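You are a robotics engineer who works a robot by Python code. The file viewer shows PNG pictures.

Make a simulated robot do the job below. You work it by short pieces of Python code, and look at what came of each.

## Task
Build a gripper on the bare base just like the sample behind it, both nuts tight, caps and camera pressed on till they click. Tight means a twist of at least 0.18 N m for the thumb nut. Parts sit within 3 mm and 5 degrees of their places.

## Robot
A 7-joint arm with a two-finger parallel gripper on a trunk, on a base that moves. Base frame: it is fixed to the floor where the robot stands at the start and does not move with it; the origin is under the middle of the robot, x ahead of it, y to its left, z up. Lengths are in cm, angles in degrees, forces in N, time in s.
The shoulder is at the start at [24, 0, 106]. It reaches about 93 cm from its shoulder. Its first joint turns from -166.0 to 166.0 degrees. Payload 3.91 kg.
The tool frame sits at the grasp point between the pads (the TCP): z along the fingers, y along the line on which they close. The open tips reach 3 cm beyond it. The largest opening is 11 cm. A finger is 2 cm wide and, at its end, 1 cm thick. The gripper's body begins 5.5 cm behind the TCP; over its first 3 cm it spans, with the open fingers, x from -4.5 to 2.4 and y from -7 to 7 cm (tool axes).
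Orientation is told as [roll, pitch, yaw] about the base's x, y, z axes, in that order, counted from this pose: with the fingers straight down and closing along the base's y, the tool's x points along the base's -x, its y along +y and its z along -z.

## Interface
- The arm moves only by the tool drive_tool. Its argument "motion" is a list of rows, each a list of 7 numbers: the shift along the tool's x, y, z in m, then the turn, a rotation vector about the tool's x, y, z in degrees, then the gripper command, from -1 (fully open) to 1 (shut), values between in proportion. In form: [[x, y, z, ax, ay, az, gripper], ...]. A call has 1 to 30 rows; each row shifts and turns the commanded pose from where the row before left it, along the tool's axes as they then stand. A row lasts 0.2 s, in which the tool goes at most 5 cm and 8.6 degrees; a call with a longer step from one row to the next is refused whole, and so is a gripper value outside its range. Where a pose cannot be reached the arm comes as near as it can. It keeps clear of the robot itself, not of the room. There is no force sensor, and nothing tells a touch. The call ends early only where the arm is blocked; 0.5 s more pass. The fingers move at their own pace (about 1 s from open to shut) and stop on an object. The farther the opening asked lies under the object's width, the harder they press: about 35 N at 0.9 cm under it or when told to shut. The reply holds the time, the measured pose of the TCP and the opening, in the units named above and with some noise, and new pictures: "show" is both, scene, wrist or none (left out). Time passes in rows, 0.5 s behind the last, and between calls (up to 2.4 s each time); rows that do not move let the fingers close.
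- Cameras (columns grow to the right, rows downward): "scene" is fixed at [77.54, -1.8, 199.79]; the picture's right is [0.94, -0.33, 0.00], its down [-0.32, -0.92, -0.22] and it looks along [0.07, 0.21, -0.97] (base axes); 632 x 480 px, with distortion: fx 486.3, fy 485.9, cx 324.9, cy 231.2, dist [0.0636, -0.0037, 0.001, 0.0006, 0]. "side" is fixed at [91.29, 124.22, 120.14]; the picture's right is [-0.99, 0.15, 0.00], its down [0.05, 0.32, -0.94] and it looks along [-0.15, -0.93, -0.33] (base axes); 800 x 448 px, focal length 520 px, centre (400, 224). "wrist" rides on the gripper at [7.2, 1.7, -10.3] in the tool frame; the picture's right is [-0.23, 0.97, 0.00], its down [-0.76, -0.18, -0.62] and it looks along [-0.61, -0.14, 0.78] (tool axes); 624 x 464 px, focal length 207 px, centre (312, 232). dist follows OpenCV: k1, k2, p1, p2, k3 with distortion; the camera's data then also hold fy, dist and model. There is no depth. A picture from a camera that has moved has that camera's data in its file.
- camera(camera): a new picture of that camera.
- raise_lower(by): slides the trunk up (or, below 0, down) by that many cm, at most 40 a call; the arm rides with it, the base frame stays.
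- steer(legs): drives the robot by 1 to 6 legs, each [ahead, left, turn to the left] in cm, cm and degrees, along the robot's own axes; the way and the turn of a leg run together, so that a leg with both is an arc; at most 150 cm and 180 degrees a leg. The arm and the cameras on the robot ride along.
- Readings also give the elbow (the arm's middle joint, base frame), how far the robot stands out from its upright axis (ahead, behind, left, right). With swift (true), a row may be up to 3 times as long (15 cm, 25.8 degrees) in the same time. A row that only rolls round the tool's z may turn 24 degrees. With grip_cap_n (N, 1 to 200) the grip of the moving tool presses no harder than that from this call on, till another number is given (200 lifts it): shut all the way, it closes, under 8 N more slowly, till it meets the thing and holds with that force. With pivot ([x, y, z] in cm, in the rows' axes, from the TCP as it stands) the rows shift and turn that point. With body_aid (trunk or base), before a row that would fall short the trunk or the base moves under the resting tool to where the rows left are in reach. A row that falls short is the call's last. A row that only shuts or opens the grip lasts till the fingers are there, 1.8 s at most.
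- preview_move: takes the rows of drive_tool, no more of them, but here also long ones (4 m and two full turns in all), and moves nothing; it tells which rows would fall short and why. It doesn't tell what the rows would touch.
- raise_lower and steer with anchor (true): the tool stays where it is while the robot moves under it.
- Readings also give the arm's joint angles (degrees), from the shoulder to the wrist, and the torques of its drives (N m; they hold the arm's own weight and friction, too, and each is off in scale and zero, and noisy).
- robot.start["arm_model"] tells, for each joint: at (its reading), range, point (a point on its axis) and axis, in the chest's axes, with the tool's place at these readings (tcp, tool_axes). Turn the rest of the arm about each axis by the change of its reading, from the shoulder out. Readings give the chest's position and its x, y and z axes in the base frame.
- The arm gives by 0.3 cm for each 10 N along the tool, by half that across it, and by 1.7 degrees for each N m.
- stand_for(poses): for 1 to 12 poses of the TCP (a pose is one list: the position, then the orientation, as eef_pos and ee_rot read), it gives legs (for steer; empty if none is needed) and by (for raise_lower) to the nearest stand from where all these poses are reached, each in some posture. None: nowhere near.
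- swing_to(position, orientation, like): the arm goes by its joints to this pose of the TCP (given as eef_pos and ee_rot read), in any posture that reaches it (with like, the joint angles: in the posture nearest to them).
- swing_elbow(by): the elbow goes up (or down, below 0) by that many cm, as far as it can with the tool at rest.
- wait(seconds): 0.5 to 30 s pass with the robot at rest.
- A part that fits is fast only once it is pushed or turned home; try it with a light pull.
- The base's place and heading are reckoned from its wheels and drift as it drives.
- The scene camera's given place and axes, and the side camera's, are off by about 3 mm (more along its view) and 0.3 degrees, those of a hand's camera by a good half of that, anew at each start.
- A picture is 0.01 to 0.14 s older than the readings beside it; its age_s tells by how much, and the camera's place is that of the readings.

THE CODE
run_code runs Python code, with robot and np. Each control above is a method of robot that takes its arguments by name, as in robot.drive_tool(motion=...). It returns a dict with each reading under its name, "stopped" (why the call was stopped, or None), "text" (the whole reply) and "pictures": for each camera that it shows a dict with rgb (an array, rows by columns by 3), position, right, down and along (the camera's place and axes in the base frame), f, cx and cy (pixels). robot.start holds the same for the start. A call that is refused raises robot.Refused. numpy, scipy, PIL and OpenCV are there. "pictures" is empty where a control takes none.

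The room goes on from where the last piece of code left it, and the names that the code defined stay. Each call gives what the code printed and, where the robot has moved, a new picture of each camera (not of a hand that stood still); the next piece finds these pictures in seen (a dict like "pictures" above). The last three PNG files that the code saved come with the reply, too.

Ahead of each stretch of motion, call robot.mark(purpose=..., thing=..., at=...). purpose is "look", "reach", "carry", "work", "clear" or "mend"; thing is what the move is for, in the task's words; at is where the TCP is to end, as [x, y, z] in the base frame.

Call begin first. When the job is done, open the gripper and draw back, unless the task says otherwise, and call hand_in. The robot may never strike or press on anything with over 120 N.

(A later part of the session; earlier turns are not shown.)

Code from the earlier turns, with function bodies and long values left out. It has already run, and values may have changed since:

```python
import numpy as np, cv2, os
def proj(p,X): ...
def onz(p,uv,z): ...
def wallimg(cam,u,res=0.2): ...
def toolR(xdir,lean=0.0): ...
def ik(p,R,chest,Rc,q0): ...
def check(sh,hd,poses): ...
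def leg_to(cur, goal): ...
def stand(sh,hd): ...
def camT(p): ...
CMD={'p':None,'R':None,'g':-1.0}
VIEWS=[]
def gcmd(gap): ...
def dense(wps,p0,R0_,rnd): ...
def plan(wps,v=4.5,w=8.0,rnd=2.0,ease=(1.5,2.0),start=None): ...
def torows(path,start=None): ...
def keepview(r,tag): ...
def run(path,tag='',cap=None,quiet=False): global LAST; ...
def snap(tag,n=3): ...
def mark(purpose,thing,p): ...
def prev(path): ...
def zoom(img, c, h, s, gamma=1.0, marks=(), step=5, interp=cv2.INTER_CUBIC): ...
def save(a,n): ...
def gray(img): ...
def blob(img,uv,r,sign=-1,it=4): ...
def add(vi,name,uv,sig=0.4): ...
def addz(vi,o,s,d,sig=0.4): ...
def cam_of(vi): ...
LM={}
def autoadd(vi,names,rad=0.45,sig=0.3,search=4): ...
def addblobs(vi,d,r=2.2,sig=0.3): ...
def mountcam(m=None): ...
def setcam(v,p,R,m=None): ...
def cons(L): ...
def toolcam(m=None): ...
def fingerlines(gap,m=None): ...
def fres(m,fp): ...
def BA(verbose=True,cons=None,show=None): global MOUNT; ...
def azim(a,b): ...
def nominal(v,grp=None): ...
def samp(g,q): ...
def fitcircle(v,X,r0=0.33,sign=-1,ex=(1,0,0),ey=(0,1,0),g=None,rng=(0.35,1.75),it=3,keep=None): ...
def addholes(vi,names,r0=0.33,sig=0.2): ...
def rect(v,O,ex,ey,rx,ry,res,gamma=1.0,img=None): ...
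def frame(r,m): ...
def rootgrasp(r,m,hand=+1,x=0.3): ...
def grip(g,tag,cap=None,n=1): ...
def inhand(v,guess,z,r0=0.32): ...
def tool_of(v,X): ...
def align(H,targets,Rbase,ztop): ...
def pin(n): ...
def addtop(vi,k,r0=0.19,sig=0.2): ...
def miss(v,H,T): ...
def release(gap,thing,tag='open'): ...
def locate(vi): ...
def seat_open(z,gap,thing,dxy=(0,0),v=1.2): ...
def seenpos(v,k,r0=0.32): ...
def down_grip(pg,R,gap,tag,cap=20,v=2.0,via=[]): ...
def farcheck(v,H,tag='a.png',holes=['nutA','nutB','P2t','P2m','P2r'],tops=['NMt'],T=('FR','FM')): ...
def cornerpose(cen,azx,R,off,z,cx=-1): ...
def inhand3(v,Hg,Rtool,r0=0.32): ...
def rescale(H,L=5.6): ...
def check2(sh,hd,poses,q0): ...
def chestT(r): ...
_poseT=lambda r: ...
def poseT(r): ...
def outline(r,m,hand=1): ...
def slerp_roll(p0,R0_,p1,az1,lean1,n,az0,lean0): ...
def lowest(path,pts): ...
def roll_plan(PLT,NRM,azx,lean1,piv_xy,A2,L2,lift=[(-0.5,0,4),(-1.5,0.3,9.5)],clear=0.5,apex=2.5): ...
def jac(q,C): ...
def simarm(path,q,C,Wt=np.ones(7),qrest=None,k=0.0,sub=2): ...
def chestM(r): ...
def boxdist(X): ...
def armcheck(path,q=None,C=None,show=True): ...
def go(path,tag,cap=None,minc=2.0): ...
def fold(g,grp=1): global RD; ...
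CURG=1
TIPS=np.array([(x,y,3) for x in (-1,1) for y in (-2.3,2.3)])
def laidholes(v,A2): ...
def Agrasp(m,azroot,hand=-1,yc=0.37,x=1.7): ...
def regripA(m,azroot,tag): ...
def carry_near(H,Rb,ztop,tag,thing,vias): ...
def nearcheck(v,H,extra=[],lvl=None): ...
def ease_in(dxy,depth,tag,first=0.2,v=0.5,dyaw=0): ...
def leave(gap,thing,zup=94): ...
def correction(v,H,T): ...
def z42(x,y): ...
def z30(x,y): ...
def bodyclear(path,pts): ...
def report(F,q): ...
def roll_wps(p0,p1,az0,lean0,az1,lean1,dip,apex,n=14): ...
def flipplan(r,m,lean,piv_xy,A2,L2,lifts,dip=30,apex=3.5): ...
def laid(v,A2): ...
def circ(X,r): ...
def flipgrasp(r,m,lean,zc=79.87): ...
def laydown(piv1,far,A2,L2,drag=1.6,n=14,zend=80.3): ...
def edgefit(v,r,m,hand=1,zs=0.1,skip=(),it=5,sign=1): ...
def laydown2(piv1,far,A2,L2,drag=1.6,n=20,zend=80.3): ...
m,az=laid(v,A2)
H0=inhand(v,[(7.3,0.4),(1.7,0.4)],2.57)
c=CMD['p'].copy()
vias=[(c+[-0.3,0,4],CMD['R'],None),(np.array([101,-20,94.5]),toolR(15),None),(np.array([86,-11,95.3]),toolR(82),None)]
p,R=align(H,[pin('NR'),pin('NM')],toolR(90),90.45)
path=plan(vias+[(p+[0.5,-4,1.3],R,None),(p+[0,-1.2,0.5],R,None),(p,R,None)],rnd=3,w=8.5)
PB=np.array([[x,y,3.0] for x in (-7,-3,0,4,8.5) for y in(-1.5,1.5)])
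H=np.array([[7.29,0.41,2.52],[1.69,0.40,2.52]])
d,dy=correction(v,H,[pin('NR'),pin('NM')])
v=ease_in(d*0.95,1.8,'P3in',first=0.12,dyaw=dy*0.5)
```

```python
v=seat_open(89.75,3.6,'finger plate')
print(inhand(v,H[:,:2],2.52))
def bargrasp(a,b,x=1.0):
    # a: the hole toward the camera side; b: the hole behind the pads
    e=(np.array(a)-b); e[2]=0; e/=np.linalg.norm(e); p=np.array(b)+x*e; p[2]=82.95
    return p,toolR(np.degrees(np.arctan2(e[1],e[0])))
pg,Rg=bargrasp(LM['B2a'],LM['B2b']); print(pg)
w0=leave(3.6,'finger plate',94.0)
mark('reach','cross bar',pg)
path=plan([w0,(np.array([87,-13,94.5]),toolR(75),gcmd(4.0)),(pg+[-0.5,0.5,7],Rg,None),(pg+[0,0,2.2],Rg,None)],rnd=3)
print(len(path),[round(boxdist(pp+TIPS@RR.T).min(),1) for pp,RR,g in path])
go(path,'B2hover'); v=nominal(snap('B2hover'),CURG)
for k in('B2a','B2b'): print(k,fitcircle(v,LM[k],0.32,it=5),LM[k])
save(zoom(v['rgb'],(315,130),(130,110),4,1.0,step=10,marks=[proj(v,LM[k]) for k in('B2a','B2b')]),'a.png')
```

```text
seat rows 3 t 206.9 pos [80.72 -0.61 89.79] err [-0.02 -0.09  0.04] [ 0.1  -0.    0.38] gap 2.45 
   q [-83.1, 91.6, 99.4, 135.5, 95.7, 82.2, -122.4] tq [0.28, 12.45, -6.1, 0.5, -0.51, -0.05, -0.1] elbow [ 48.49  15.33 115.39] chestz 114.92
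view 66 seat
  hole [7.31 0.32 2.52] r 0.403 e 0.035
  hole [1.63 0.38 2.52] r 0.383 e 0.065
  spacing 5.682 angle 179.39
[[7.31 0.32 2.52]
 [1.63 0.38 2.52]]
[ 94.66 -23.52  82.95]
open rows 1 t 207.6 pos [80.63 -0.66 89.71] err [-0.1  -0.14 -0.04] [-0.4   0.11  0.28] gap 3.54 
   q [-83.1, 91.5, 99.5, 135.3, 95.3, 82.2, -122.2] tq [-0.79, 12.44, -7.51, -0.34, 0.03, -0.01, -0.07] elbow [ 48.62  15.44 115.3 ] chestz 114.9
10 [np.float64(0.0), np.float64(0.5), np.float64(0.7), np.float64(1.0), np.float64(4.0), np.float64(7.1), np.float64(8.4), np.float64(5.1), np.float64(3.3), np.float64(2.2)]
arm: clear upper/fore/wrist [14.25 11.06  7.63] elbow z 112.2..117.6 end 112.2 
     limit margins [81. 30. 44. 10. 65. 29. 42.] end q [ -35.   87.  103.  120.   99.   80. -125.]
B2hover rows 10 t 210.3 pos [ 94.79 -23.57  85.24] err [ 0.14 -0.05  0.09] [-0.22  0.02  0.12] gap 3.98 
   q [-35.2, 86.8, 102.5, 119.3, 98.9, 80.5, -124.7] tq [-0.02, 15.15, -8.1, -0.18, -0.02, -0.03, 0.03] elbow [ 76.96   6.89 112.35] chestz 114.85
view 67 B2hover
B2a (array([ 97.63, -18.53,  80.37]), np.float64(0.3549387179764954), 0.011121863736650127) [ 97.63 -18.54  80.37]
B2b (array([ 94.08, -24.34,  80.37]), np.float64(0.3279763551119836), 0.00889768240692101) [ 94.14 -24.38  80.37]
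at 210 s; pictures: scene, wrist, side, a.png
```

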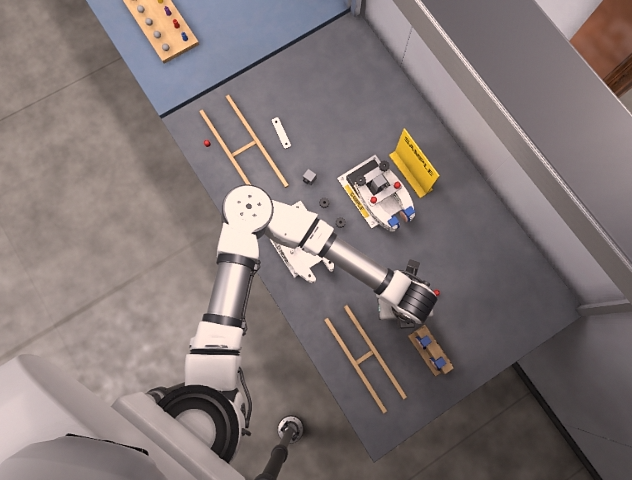

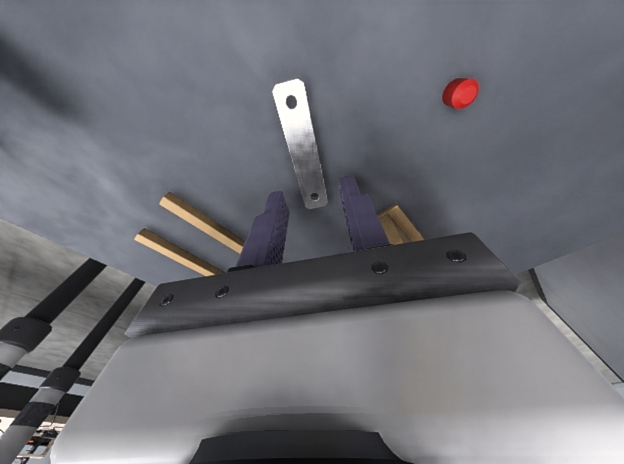

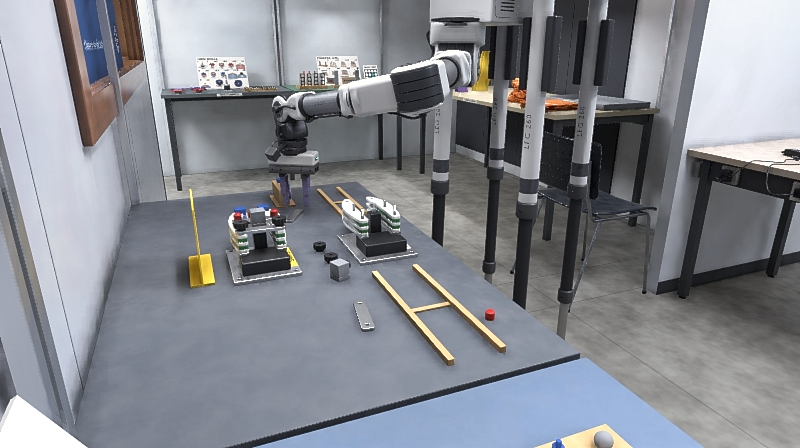

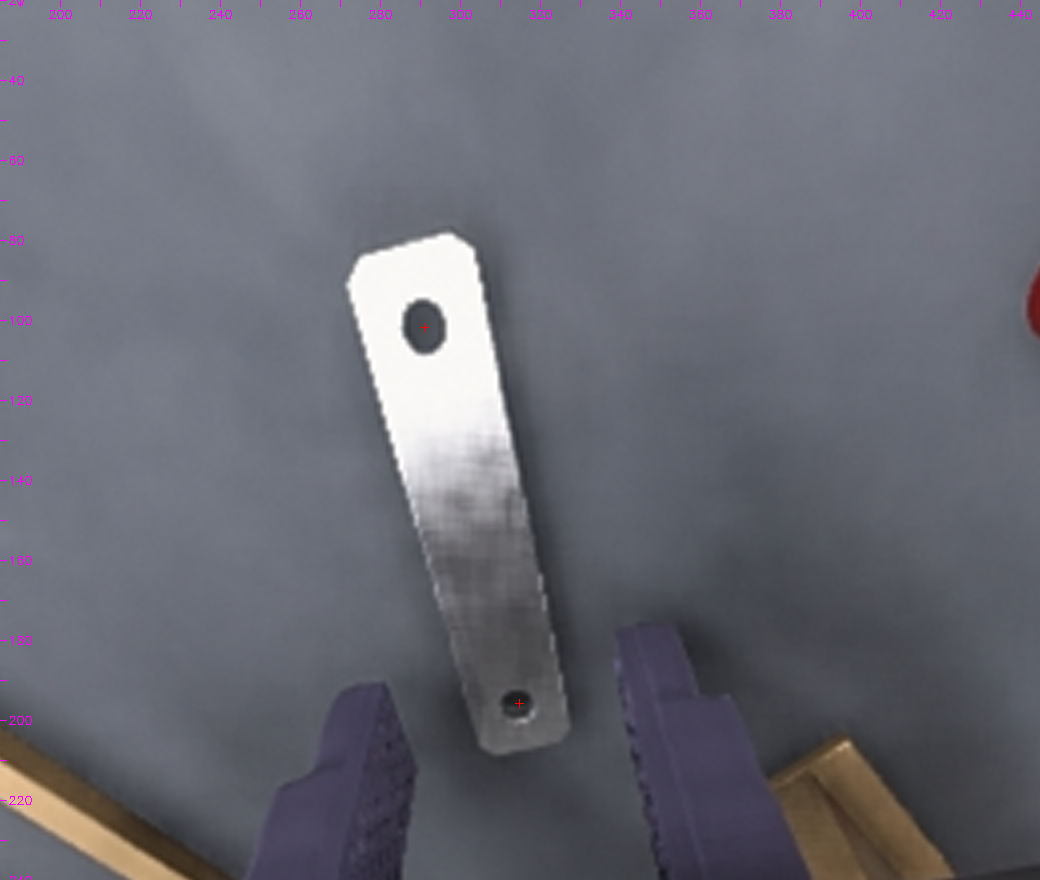

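```python
pg,Rg=bargrasp([97.63,-18.53,80.37],[94.10,-24.35,80.37]); pg[2]=82.9
v=down_grip(pg,Rg,3.2,'B2grip',cap=20)
H0=inhand(v,[(5.8,0.0),(-1.0,0.0)],2.58); H=rescale(H0,6.81); print(H)
save(zoom(v['rgb'],(315,150),(110,100),4,1.0,step=10,marks=[proj(toolcam(),h) for h in H]),'a.png')
```

```text
B2grip rows 5 t 212.3 pos [ 94.69 -23.59  82.96] err [ 0.07 -0.1   0.06] [-0.09  0.05  0.54] gap 1.96 
   q [-34.8, 85.3, 105.0, 118.4, 101.4, 79.1, -124.9] tq [-0.42, 14.51, -8.04, 0.41, 0.13, -0.1, -0.01] elbow [ 76.98   6.73 111.01] chestz 114.85
view 68 B2grip
  hole [5.88 0.04 2.58] r 0.361 e 0.011
  hole [-0.97 -0.02  2.58] r 0.335 e 0.012
  spacing 6.847 angle -179.56
[[ 5.89  0.04  2.51]
 [-0.92 -0.01  2.51]]
at 212 s; pictures: scene, wrist, side, a.png
```

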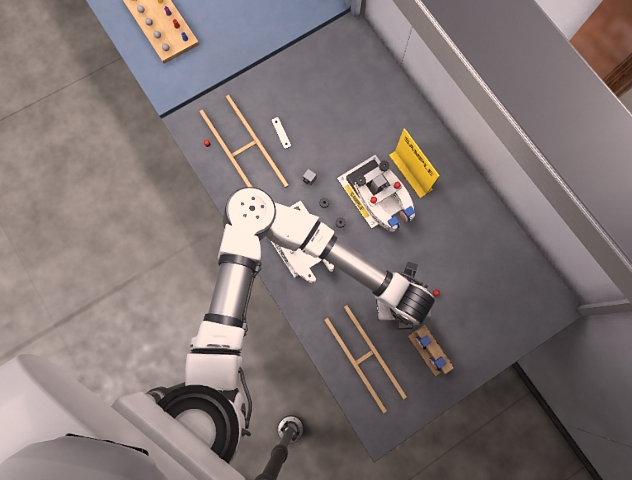

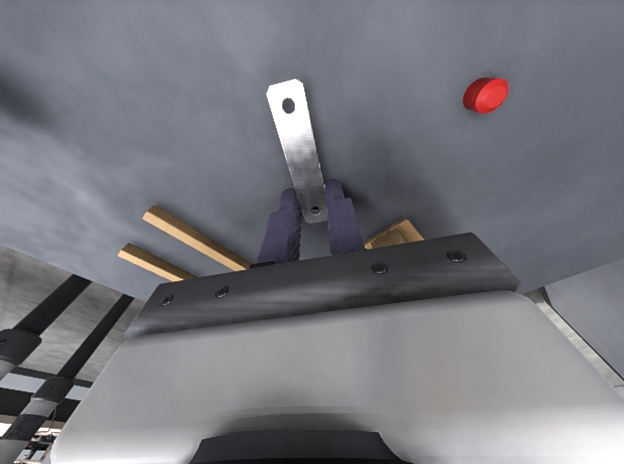

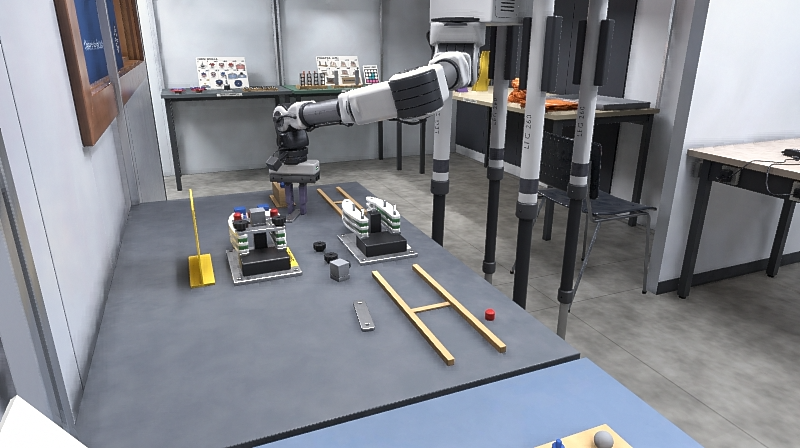

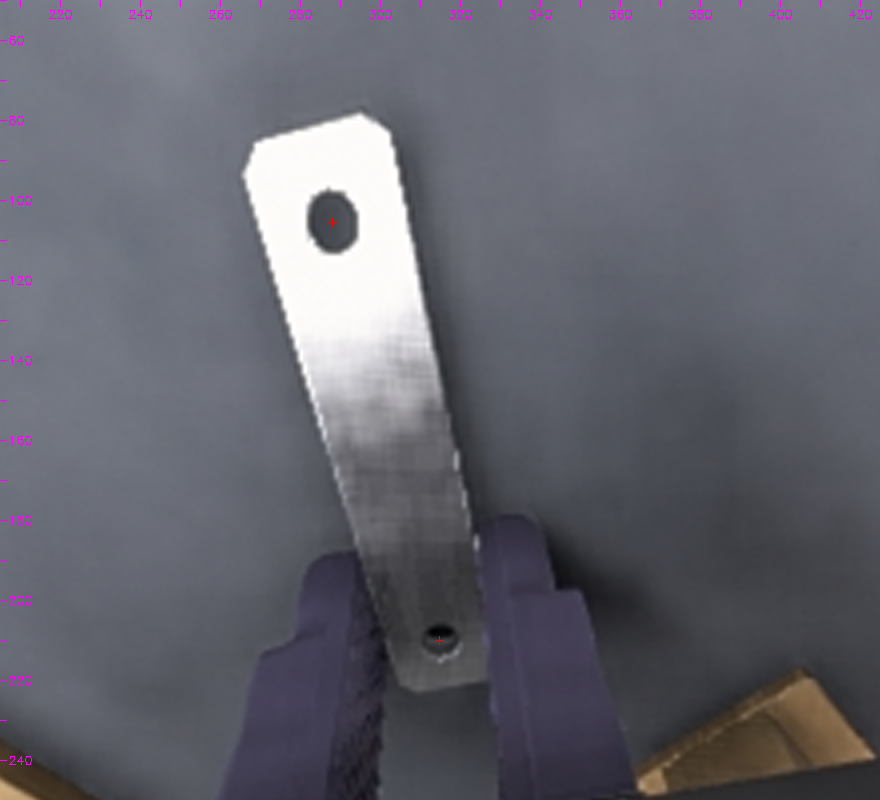

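```python
TG=[pin('FM'),pin('NM')]
p,R=align(H,TG,toolR(0),89.85); print(p)
c=CMD['p'].copy()
mark('carry','cross bar',p-[0,0,2.4])
path=plan([(c+[0,0,4],CMD['R'],None),(np.array([88,-13,93.5]),toolR(25),None),(p+[0.3,-3.5,1.2],R,None),(p+[0,-1,0.5],R,None),(p,R,None)],rnd=3,w=8.5)
PB=np.array([[x,y,3.0] for x in (-2,0,4,7) for y in(-1,1)])
print(len(path),[round(boxdist(pp+PB@RR.T).min(),1) for pp,RR,g in path])
go(path,'B2over'); v=nominal(snap('B2over'),CURG)
H1=inhand(v,H[:,:2],2.52); print(rescale(H1,6.81))
save(zoom(v['rgb'],(300,130),(150,120),4,1.0,step=10,marks=[proj(v,LM[k]) for k in ('FRt','FMt','NRt','NMt','peg','FTip','nutA','nutB')]),'a.png')
```

```text
[81.99  1.1  92.36]
10 [np.float64(1.5), np.float64(5.1), np.float64(6.8), np.float64(5.5), np.float64(3.0), np.float64(0.2), np.float64(0.0), np.float64(0.0), np.float64(0.0), np.float64(0.0)]
arm: clear upper/fore/wrist [13.8  10.43  7.45] elbow z 111.8..118.2 end 117.7 
     limit margins [82. 28. 43. 12. 64. 32. 48.] end q [-82.  95.  96. 132.  90.  82. -30.]
B2over rows 10 t 214.8 pos [81.86  0.91 92.22] err [-0.13 -0.19 -0.14] [-0.3   0.1   0.02] gap 1.94 
   q [-82.8, 94.5, 95.9, 132.4, 90.4, 82.5, -29.6] tq [-0.04, 14.31, -7.54, -1.04, 0.01, 0.03, -0.09] elbow [ 48.74  15.34 117.63] chestz 115.09
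view 69 B2over
  hole [5.89 0.04 2.52] r 0.365 e 0.010
  hole [-0.91 -0.01  2.52] r 0.359 e 0.019
  spacing 6.796 angle -179.56
[[ 5.88  0.04  2.55]
 [-0.93 -0.01  2.55]]
at 215 s; pictures: scene, wrist, side, a.png
```

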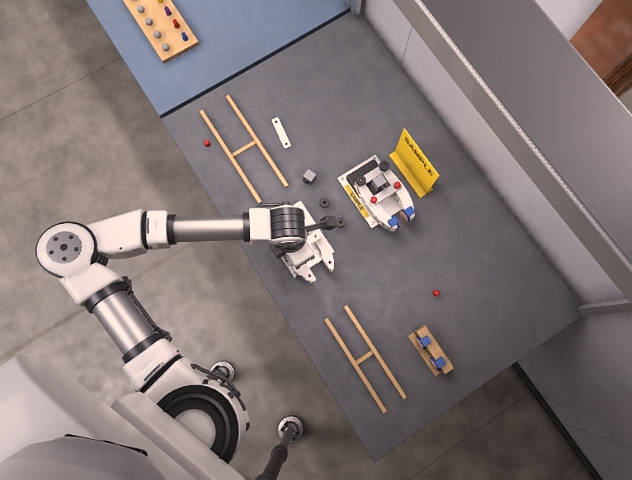

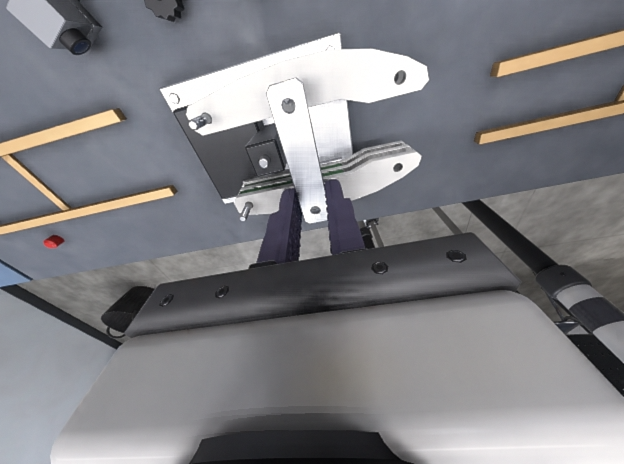

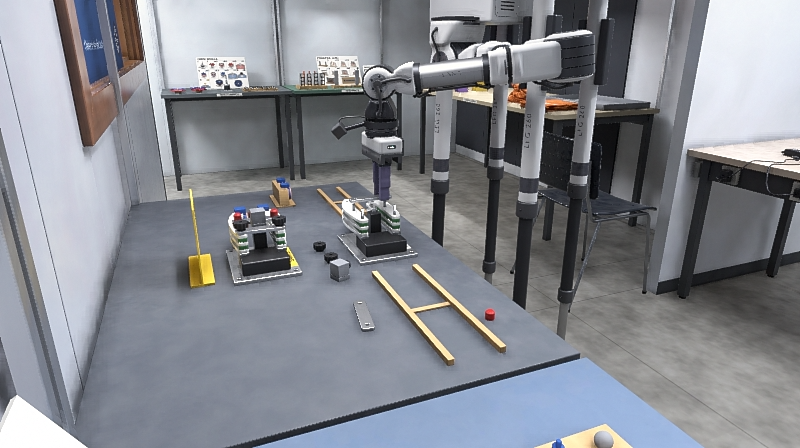

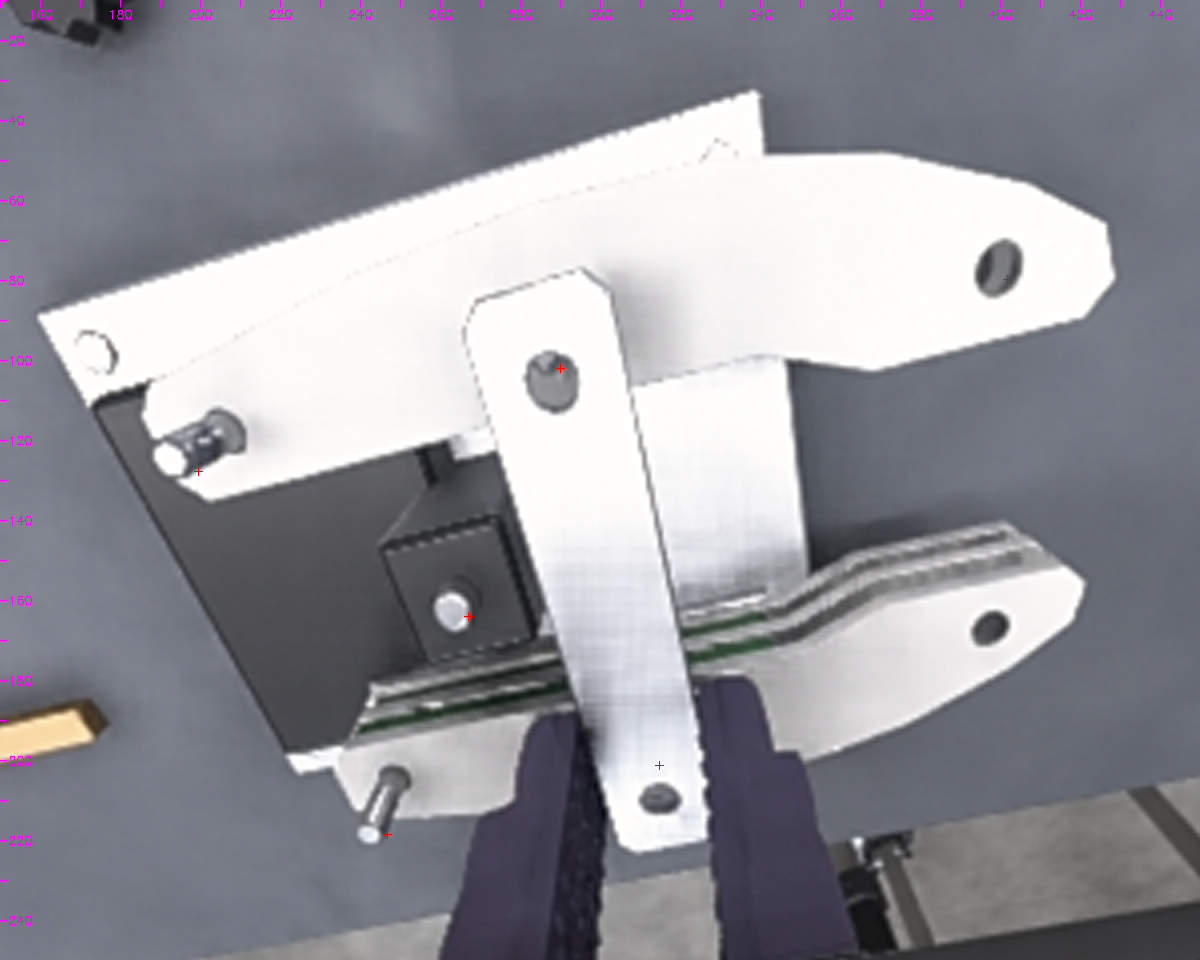

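```python
vi=len(VIEWS)-1; v['sp']=0.2
addz(vi,(150,10),4,dict(FRt=(170,460),NRt=(369,833),peg=(449,611),FTip=(998,267),cFR=(38,314,0.6),cFF=(758,91,0.6),cNR=(297,772,0.8)))
locate(vi)
for rep in range(2):
    addholes(vi,['FTip']); addtop(vi,'FRt',0.21); addtop(vi,'NRt',0.2); addtop(vi,'peg',0.3,sig=0.3); locate(vi)
H=rescale(H1,6.81)
e=miss(v,H,TG)
print('near tip hole',fitcircle(v,(81.6,-5.7,87.0),0.32,it=6))
save(zoom(v['rgb'],(280,160),(100,80),6,1.0,step=10,marks=[proj(v,LM[k]) for k in ('FRt','FMt','NRt','NMt','peg','FTip','nutA','nutB')]),'a.png')
```

```text
locate 69 [-0.23 -0.22 -0.21  0.02  0.1   0.18] res {'FRt': [-0.1, 0.1], 'NRt': [-0.1, -0.2], 'peg': [0.2, -0.0], 'FTip': [0.1, -0.2], 'cFR': [-0.0, -0.0], 'cFF': [-0.4, 0.7], 'cNR': [0.5, 0.4]}
69 FTip [-0.03 -0.    0.  ] r 0.346 e 0.006 True
69 FRt [ 0.01 -0.01  0.  ] r 0.216 e 0.010 True
69 NRt [-0.05  0.02  0.  ] r 0.203 e 0.008 True
69 peg [-0.02 -0.04  0.  ] r 0.318 e 0.017 True
locate 69 [-0.22 -0.22 -0.23 -0.07  0.03  0.3 ] res {'cFR': [-0.1, -0.1], 'cFF': [-0.3, 1.2], 'cNR': [0.2, 0.6], 'FTip': [0.2, -0.1], 'FRt': [0.1, 0.2], 'NRt': [-0.1, -0.3], 'peg': [-0.5, 0.1]}
69 FTip [-0.    0.01  0.  ] r 0.346 e 0.006 True
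69 FRt [ 0.01 -0.    0.  ] r 0.215 e 0.010 True
69 NRt [-0.03  0.01  0.  ] r 0.202 e 0.008 True
69 peg [-0.   -0.04  0.  ] r 0.317 e 0.017 True
locate 69 [-0.22 -0.22 -0.23 -0.07  0.03  0.3 ] res {'cFR': [-0.1, -0.1], 'cFF': [-0.3, 1.2], 'cNR': [0.2, 0.6], 'FTip': [0.2, -0.1], 'FRt': [0.1, 0.2], 'NRt': [-0.1, -0.3], 'peg': [-0.5, 0.1]}
holes [[87.65  0.86 89.58]
 [80.84  0.89 89.59]] 
pin-hole [0.24 0.18 0.21 0.22] yaw err -0.30
near tip hole (array([81.56, -5.83, 87.  ]), np.float64(0.3433039777620658), 0.010601699898259367)
at 215 s; pictures: a.png
```

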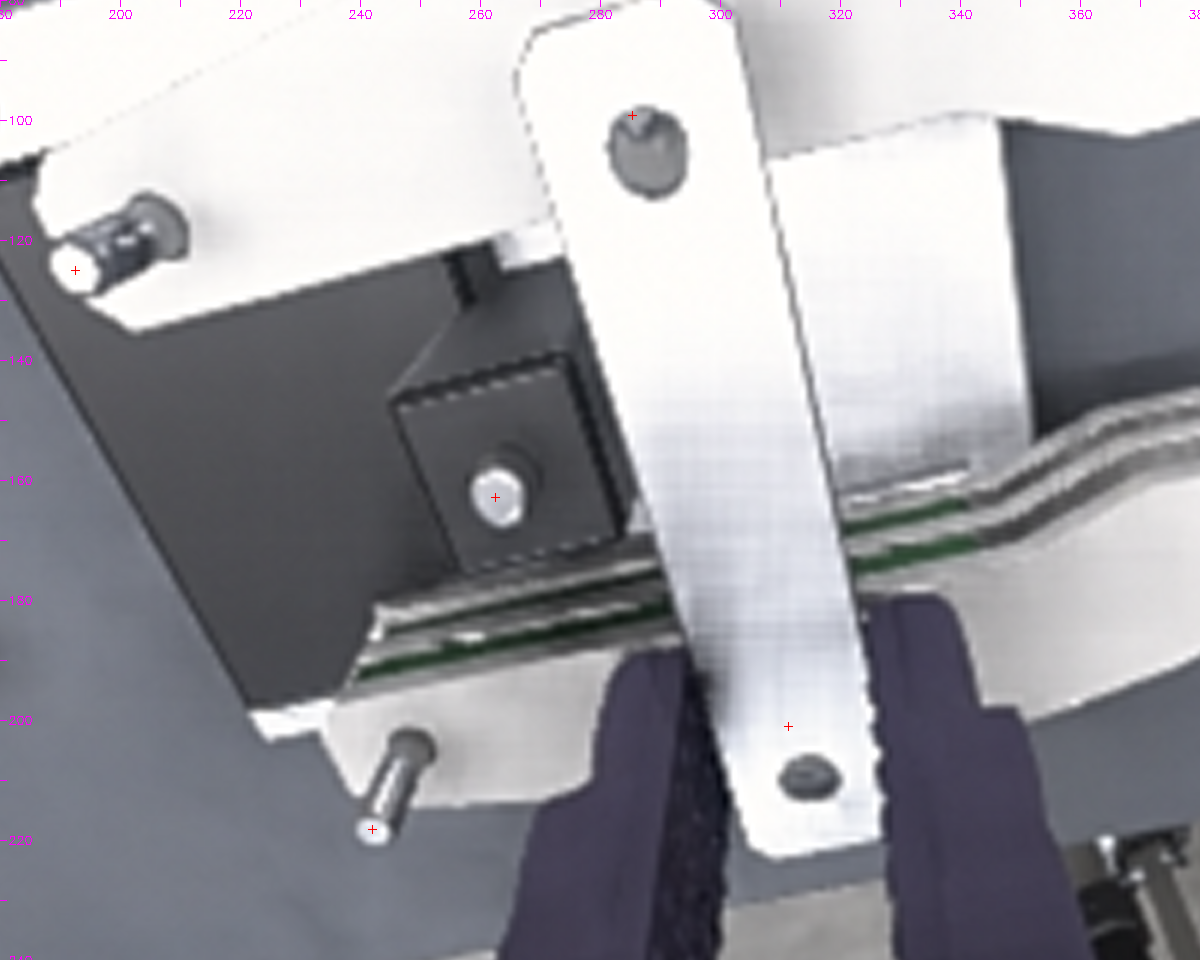

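```python
LM['NTip']=np.array([81.56,-5.83,87.0])
d,dy=correction(v,H,TG)
v=ease_in(d*0.9,1.4,'B2in',first=0.12,dyaw=dy*0.7)
print(inhand(v,H[:,:2],2.55))
save(zoom(v['rgb'],(290,160),(100,90),5,1.0,step=10,marks=[proj(toolcam(),h) for h in H]),'a.png')
```

```text
correct [0.22 0.21] yaw -0.30 z [89.58 89.59]
B2in rows 5 t 216.1 pos [82.06  1.1  90.86] err [-0.13 -0.2  -0.1 ] [-0.4   0.1   0.33] gap 1.94 
   q [-82.2, 93.6, 98.0, 131.7, 92.3, 81.5, -29.6] tq [-0.46, 13.43, -7.37, -0.5, 0.13, -0.14, -0.03] elbow [ 49.33  15.61 116.9 ] chestz 115.11
view 70 B2in
  hole [5.88 0.04 2.55] r 0.362 e 0.009
  hole [-0.96 -0.02  2.55] r 0.363 e 0.080
  spacing 6.838 angle -179.55
[[ 5.88  0.04  2.55]
 [-0.96 -0.02  2.55]]
at 216 s; pictures: scene, wrist, side, a.png
```

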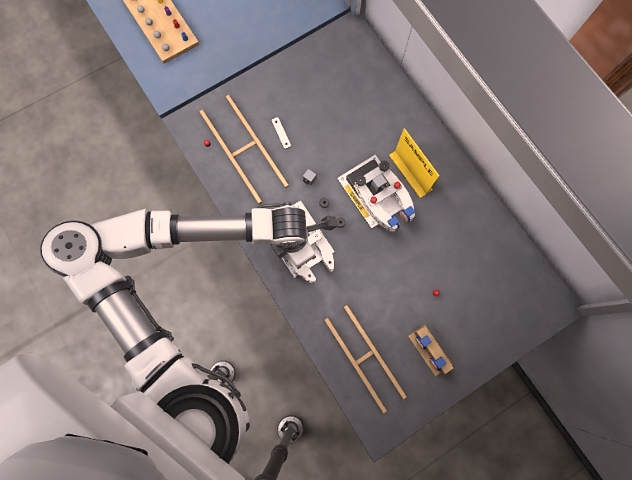

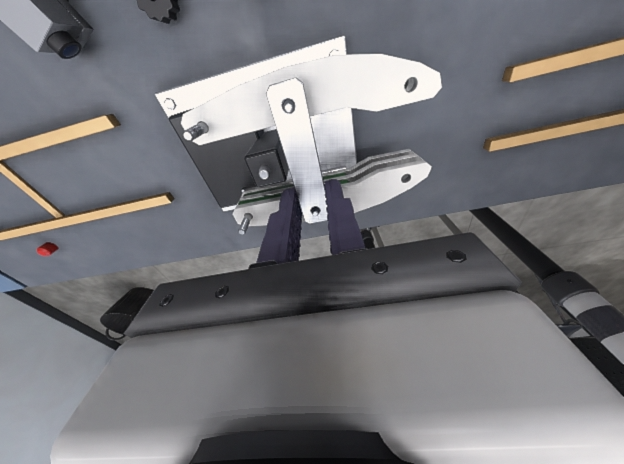

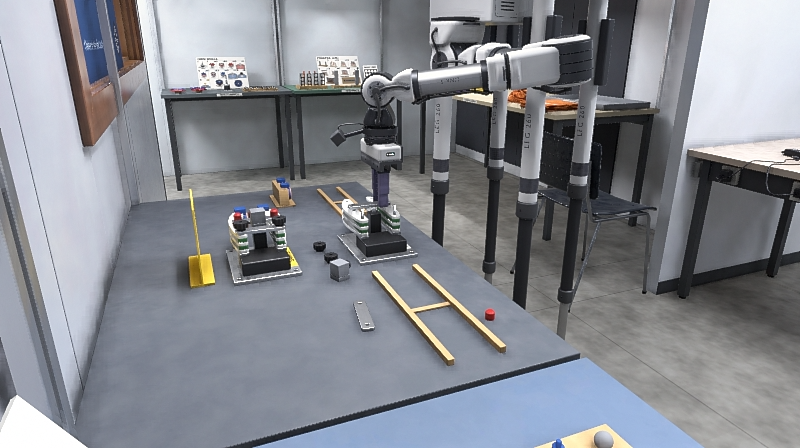

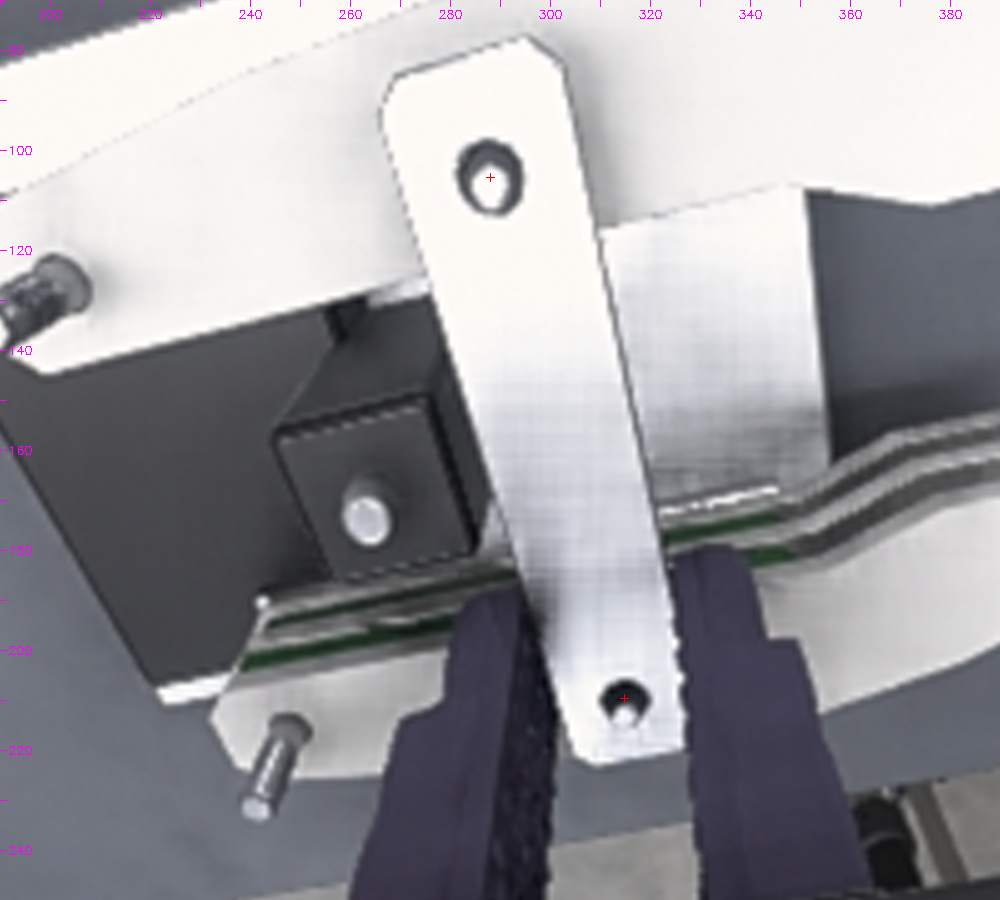

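```python
v=seat_open(90.22,3.0,'cross bar')
pg,Rg=bargrasp(LM['B1a'],LM['B1b']); print(pg)
w0=leave(3.0,'cross bar',94.5)
mark('reach','cross bar',pg)
path=plan([w0,(np.array([88,15,94.5]),toolR(35),gcmd(4.0)),(pg+[-0.8,-1.2,7],Rg,None),(pg+[0,0,2.2],Rg,None)],rnd=3,w=8.5)
print(len(path),[round(boxdist(pp+TIPS@RR.T).min(),1) for pp,RR,g in path])
go(path,'B1hover'); v=nominal(snap('B1hover'),CURG)
S={}
for k in('B1a','B1b'): S[k]=fitcircle(v,LM[k],0.34,it=5); print(k,S[k],LM[k])
print(np.linalg.norm(S['B1a'][0]-S['B1b'][0]))
save(zoom(v['rgb'],(315,130),(130,110),4,1.0,step=10,marks=[proj(v,LM[k]) for k in('B1a','B1b')]),'a.png')
```

```text
seat rows 3 t 217.0 pos [82.03  1.06 90.43] err [-0.16 -0.23  0.21] [-0.1  -0.1   0.33] gap 1.94 
   q [-82.0, 93.3, 98.8, 131.6, 93.2, 81.2, -29.8] tq [0.14, 12.29, -5.38, -0.77, -0.05, -0.08, -0.12] elbow [ 49.37  15.39 116.75] chestz 115.13
view 71 seat
[95.93 28.56 82.95]
open rows 1 t 217.8 pos [82.03  1.03 90.43] err [-0.16 -0.26  0.21] [-0.   -0.1   0.23] gap 3.01 
   q [-81.9, 93.4, 98.8, 131.6, 93.3, 81.2, -29.9] tq [-0.68, 12.65, -6.03, -1.39, 0.16, 0.06, -0.02] elbow [ 49.21  15.12 116.52] chestz 115.12
13 [np.float64(0.0), np.float64(1.0), np.float64(1.0), np.float64(1.0), np.float64(1.0), np.float64(0.7), np.float64(2.8), np.float64(5.3), np.float64(8.1), np.float64(8.0), np.float64(6.2), np.float64(3.3), np.float64(2.2)]
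arm: clear upper/fore/wrist [18.79 13.31  8.17] elbow z 112.2..118.7 end 112.2 
     limit margins [ 81.  28.  47.  15.  72.  31. 107.] end q [-60.  86. 100.  62.  89.  79. -63.]
B1hover rows 13 t 220.8 pos [95.52 28.5  84.9 ] err [-0.41 -0.07 -0.25] [-0.31 -0.05  0.53] gap 4.03 
   q [-60.5, 86.7, 101.1, 62.7, 87.5, 78.7, -63.6] tq [-0.64, 21.83, -7.45, -1.68, 0.13, -0.14, 0.0] elbow [ 62.82  14.29 112.24] chestz 115.12
view 72 B1hover
B1a (array([96.71, 34.39, 80.36]), np.float64(0.3891012608244122), 0.11153272692384888) [96.88 34.27 80.36]
B1b (array([96.12, 27.43, 80.38]), np.float64(0.33422301682789324), 0.012775089238682612) [95.76 27.57 80.38]
6.976507598528961
at 221 s; pictures: scene, wrist, side, a.png
```

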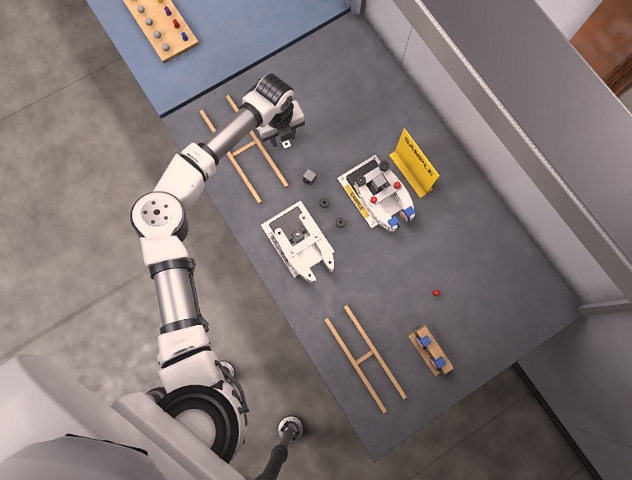

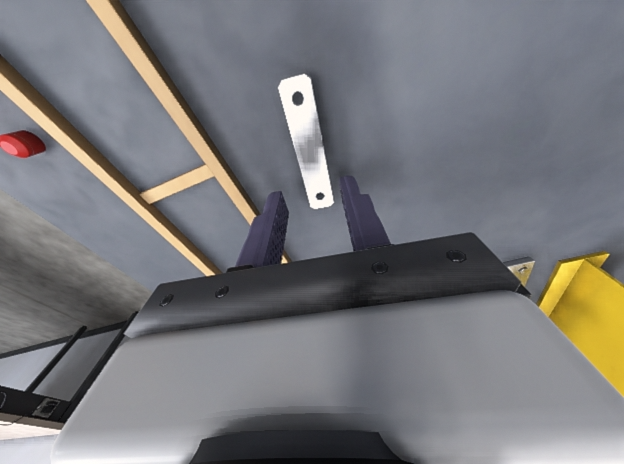

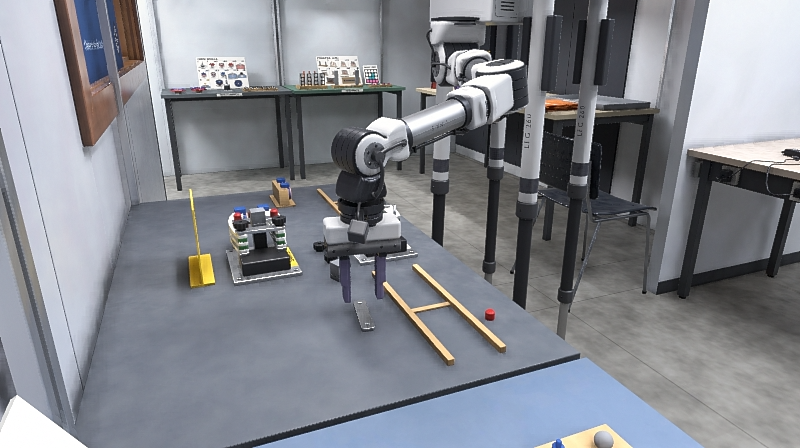

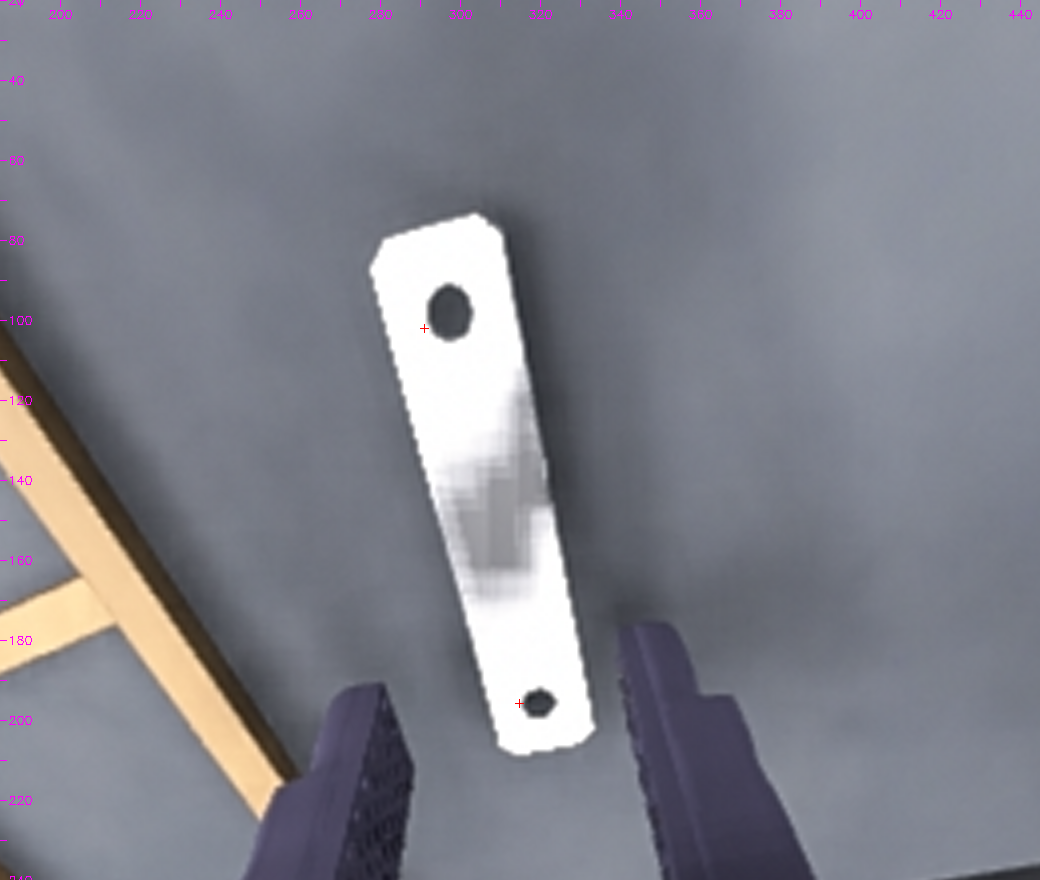

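```python
a,_,ea=fitcircle(v,onz(v,(297.3,98),80.37)[0],0.35,it=5); b,_,eb=fitcircle(v,onz(v,(319.7,195.7),80.37)[0],0.34,it=5)
L=np.linalg.norm(a-b); print(a,b,ea,eb,L)
cp=np.array(v['position']); a,b=[cp+(x-cp)*6.81/L for x in (a,b)]; print(a,b)
pg,Rg=bargrasp(a,b); pg[2]=82.9+(a[2]-80.37); print(pg)
v=down_grip(pg,Rg,3.2,'B1grip',cap=20)
H0=inhand(v,[(5.8,0.0),(-1.0,0.0)],2.55); H=rescale(H0,6.81); print(H)
save(zoom(v['rgb'],(315,150),(110,100),4,1.0,step=10,marks=[proj(toolcam(),h) for h in H]),'a.png')
```

```text
[97.32 34.3  80.37] [96.12 27.43 80.37] 0.010863920882808945 0.012779677509924365 6.978875421464507
[97.36 34.33 80.74] [96.18 27.62 80.74]
[96.36 28.61 83.27]
B1grip rows 5 t 223.0 pos [96.09 28.44 83.02] err [-0.27 -0.17 -0.25] [-0.33 -0.15  0.35] gap 1.94 
   q [-59.2, 85.2, 101.8, 60.5, 88.1, 77.4, -62.2] tq [0.36, 21.79, -7.13, -1.36, 0.12, -0.02, -0.07] elbow [ 63.51  14.07 111.22] chestz 115.11
view 73 B1grip
  hole [ 5.87 -0.07  2.55] r 0.358 e 0.011
  hole [-0.92 -0.    2.55] r 0.330 e 0.012
  spacing 6.794 angle 179.46
[[ 5.87 -0.07  2.58]
 [-0.94 -0.    2.58]]
at 223 s; pictures: scene, wrist, side, a.png
```

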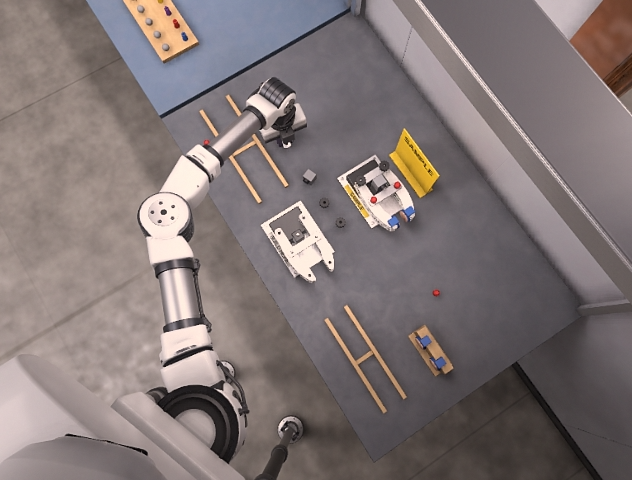

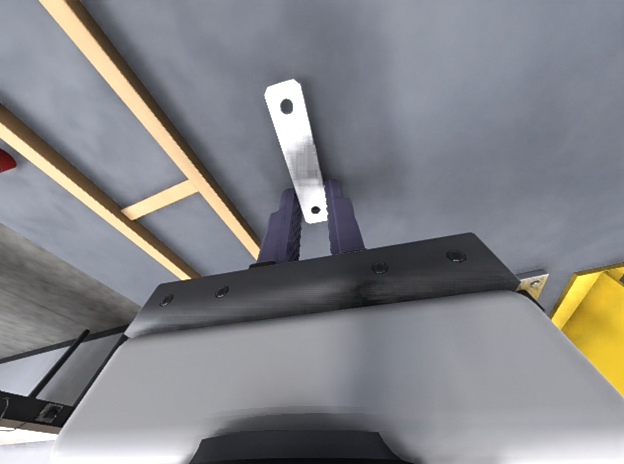

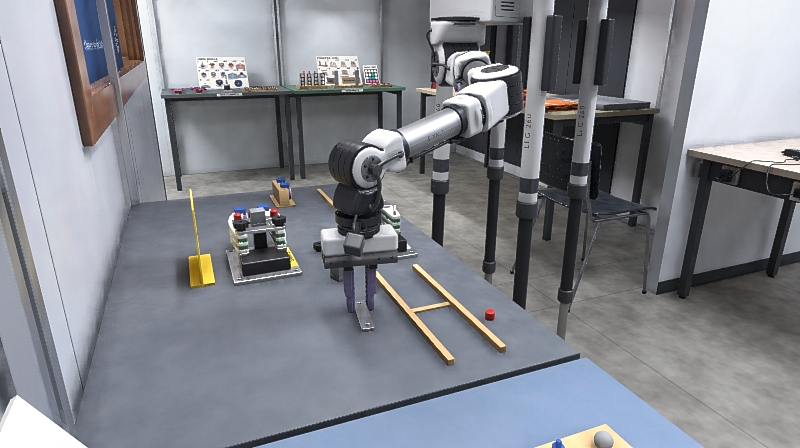

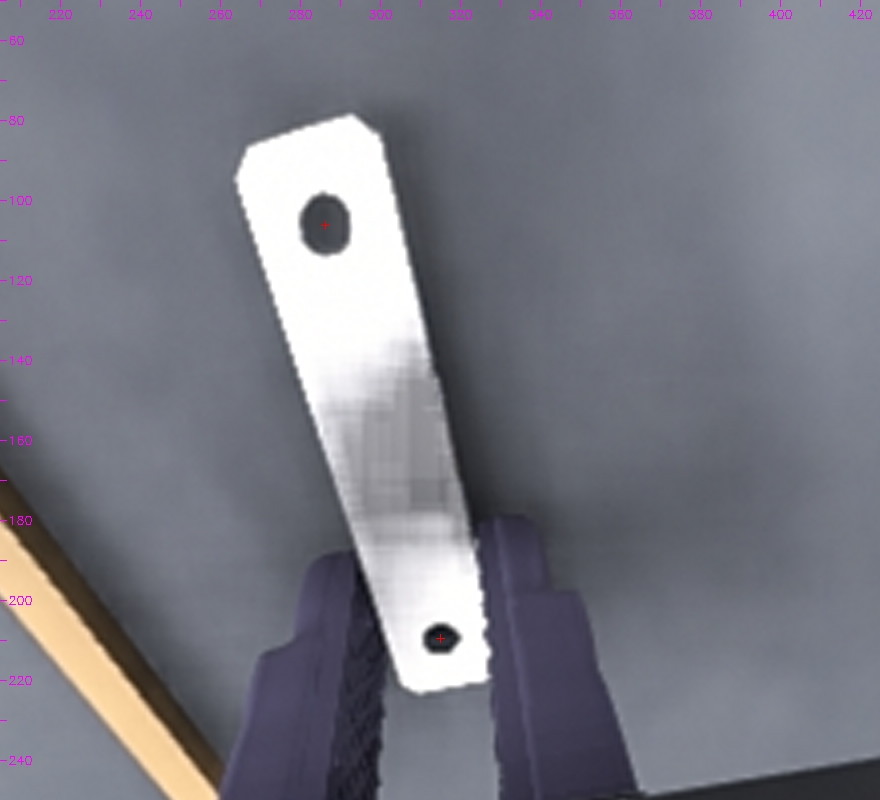

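```python
TG=[pin('FR'),pin('NR')]
p,R=align(H,TG,toolR(0),90.55); p[:2]+=[0.1,0.05]; print(p)
c=CMD['p'].copy()
mark('carry','cross bar',p-[0,0,2.7])
path=plan([(c+[0,0,4],CMD['R'],None),(np.array([88,19,94.2]),toolR(35),None),(p+[0.5,3.5,1.2],R,None),(p+[0,1,0.5],R,None),(p,R,None)],rnd=3,w=8.5)
print(len(path),[round(boxdist(pp+PB@RR.T).min(),1) for pp,RR,g in path])
go(path,'B1over'); v=nominal(snap('B1over'),CURG)
H1=inhand(v,H[:,:2],2.57); print(rescale(H1,6.81))
save(zoom(v['rgb'],(340,130),(150,120),4,1.0,step=10,marks=[proj(v,LM[k]) for k in ('FRt','FMt','NRt','NMt','peg','FTip','NTip','nutA','nutB','cFR','cFF','cNR')]),'a.png')
```

```text
[82.17  6.72 93.13]
13 [np.float64(1.8), np.float64(5.1), np.float64(6.5), np.float64(7.7), np.float64(7.1), np.float64(5.5), np.float64(3.8), np.float64(2.2), np.float64(0.9), np.float64(0.8), np.float64(0.7), np.float64(0.1), np.float64(0.0)]
arm: clear upper/fore/wrist [18.45 13.08  9.63] elbow z 112.2..119.0 end 118.6 
     limit margins [ 78.  27.  46.  22.  76.  32. 110.] end q [-86.  96.  96. 125.  88.  82. -19.]
B1over rows 13 t 226.1 pos [82.1   6.46 93.13] err [-0.07 -0.27 -0.  ] [-0.4   0.11  0.18] gap 1.94 
   q [-85.8, 95.2, 94.8, 125.5, 88.2, 83.0, -18.9] tq [-0.46, 13.22, -7.66, -1.22, 0.16, -0.12, 0.03] elbow [ 47.21  15.05 117.9 ] chestz 114.84
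view 74 B1over
  hole [ 5.87 -0.06  2.57] r 0.364 e 0.011
  hole [-0.95 -0.01  2.57] r 0.368 e 0.018
  spacing 6.819 angle 179.60
[[ 5.87 -0.05  2.55]
 [-0.94 -0.01  2.55]]
at 226 s; pictures: scene, wrist, side, a.png
```

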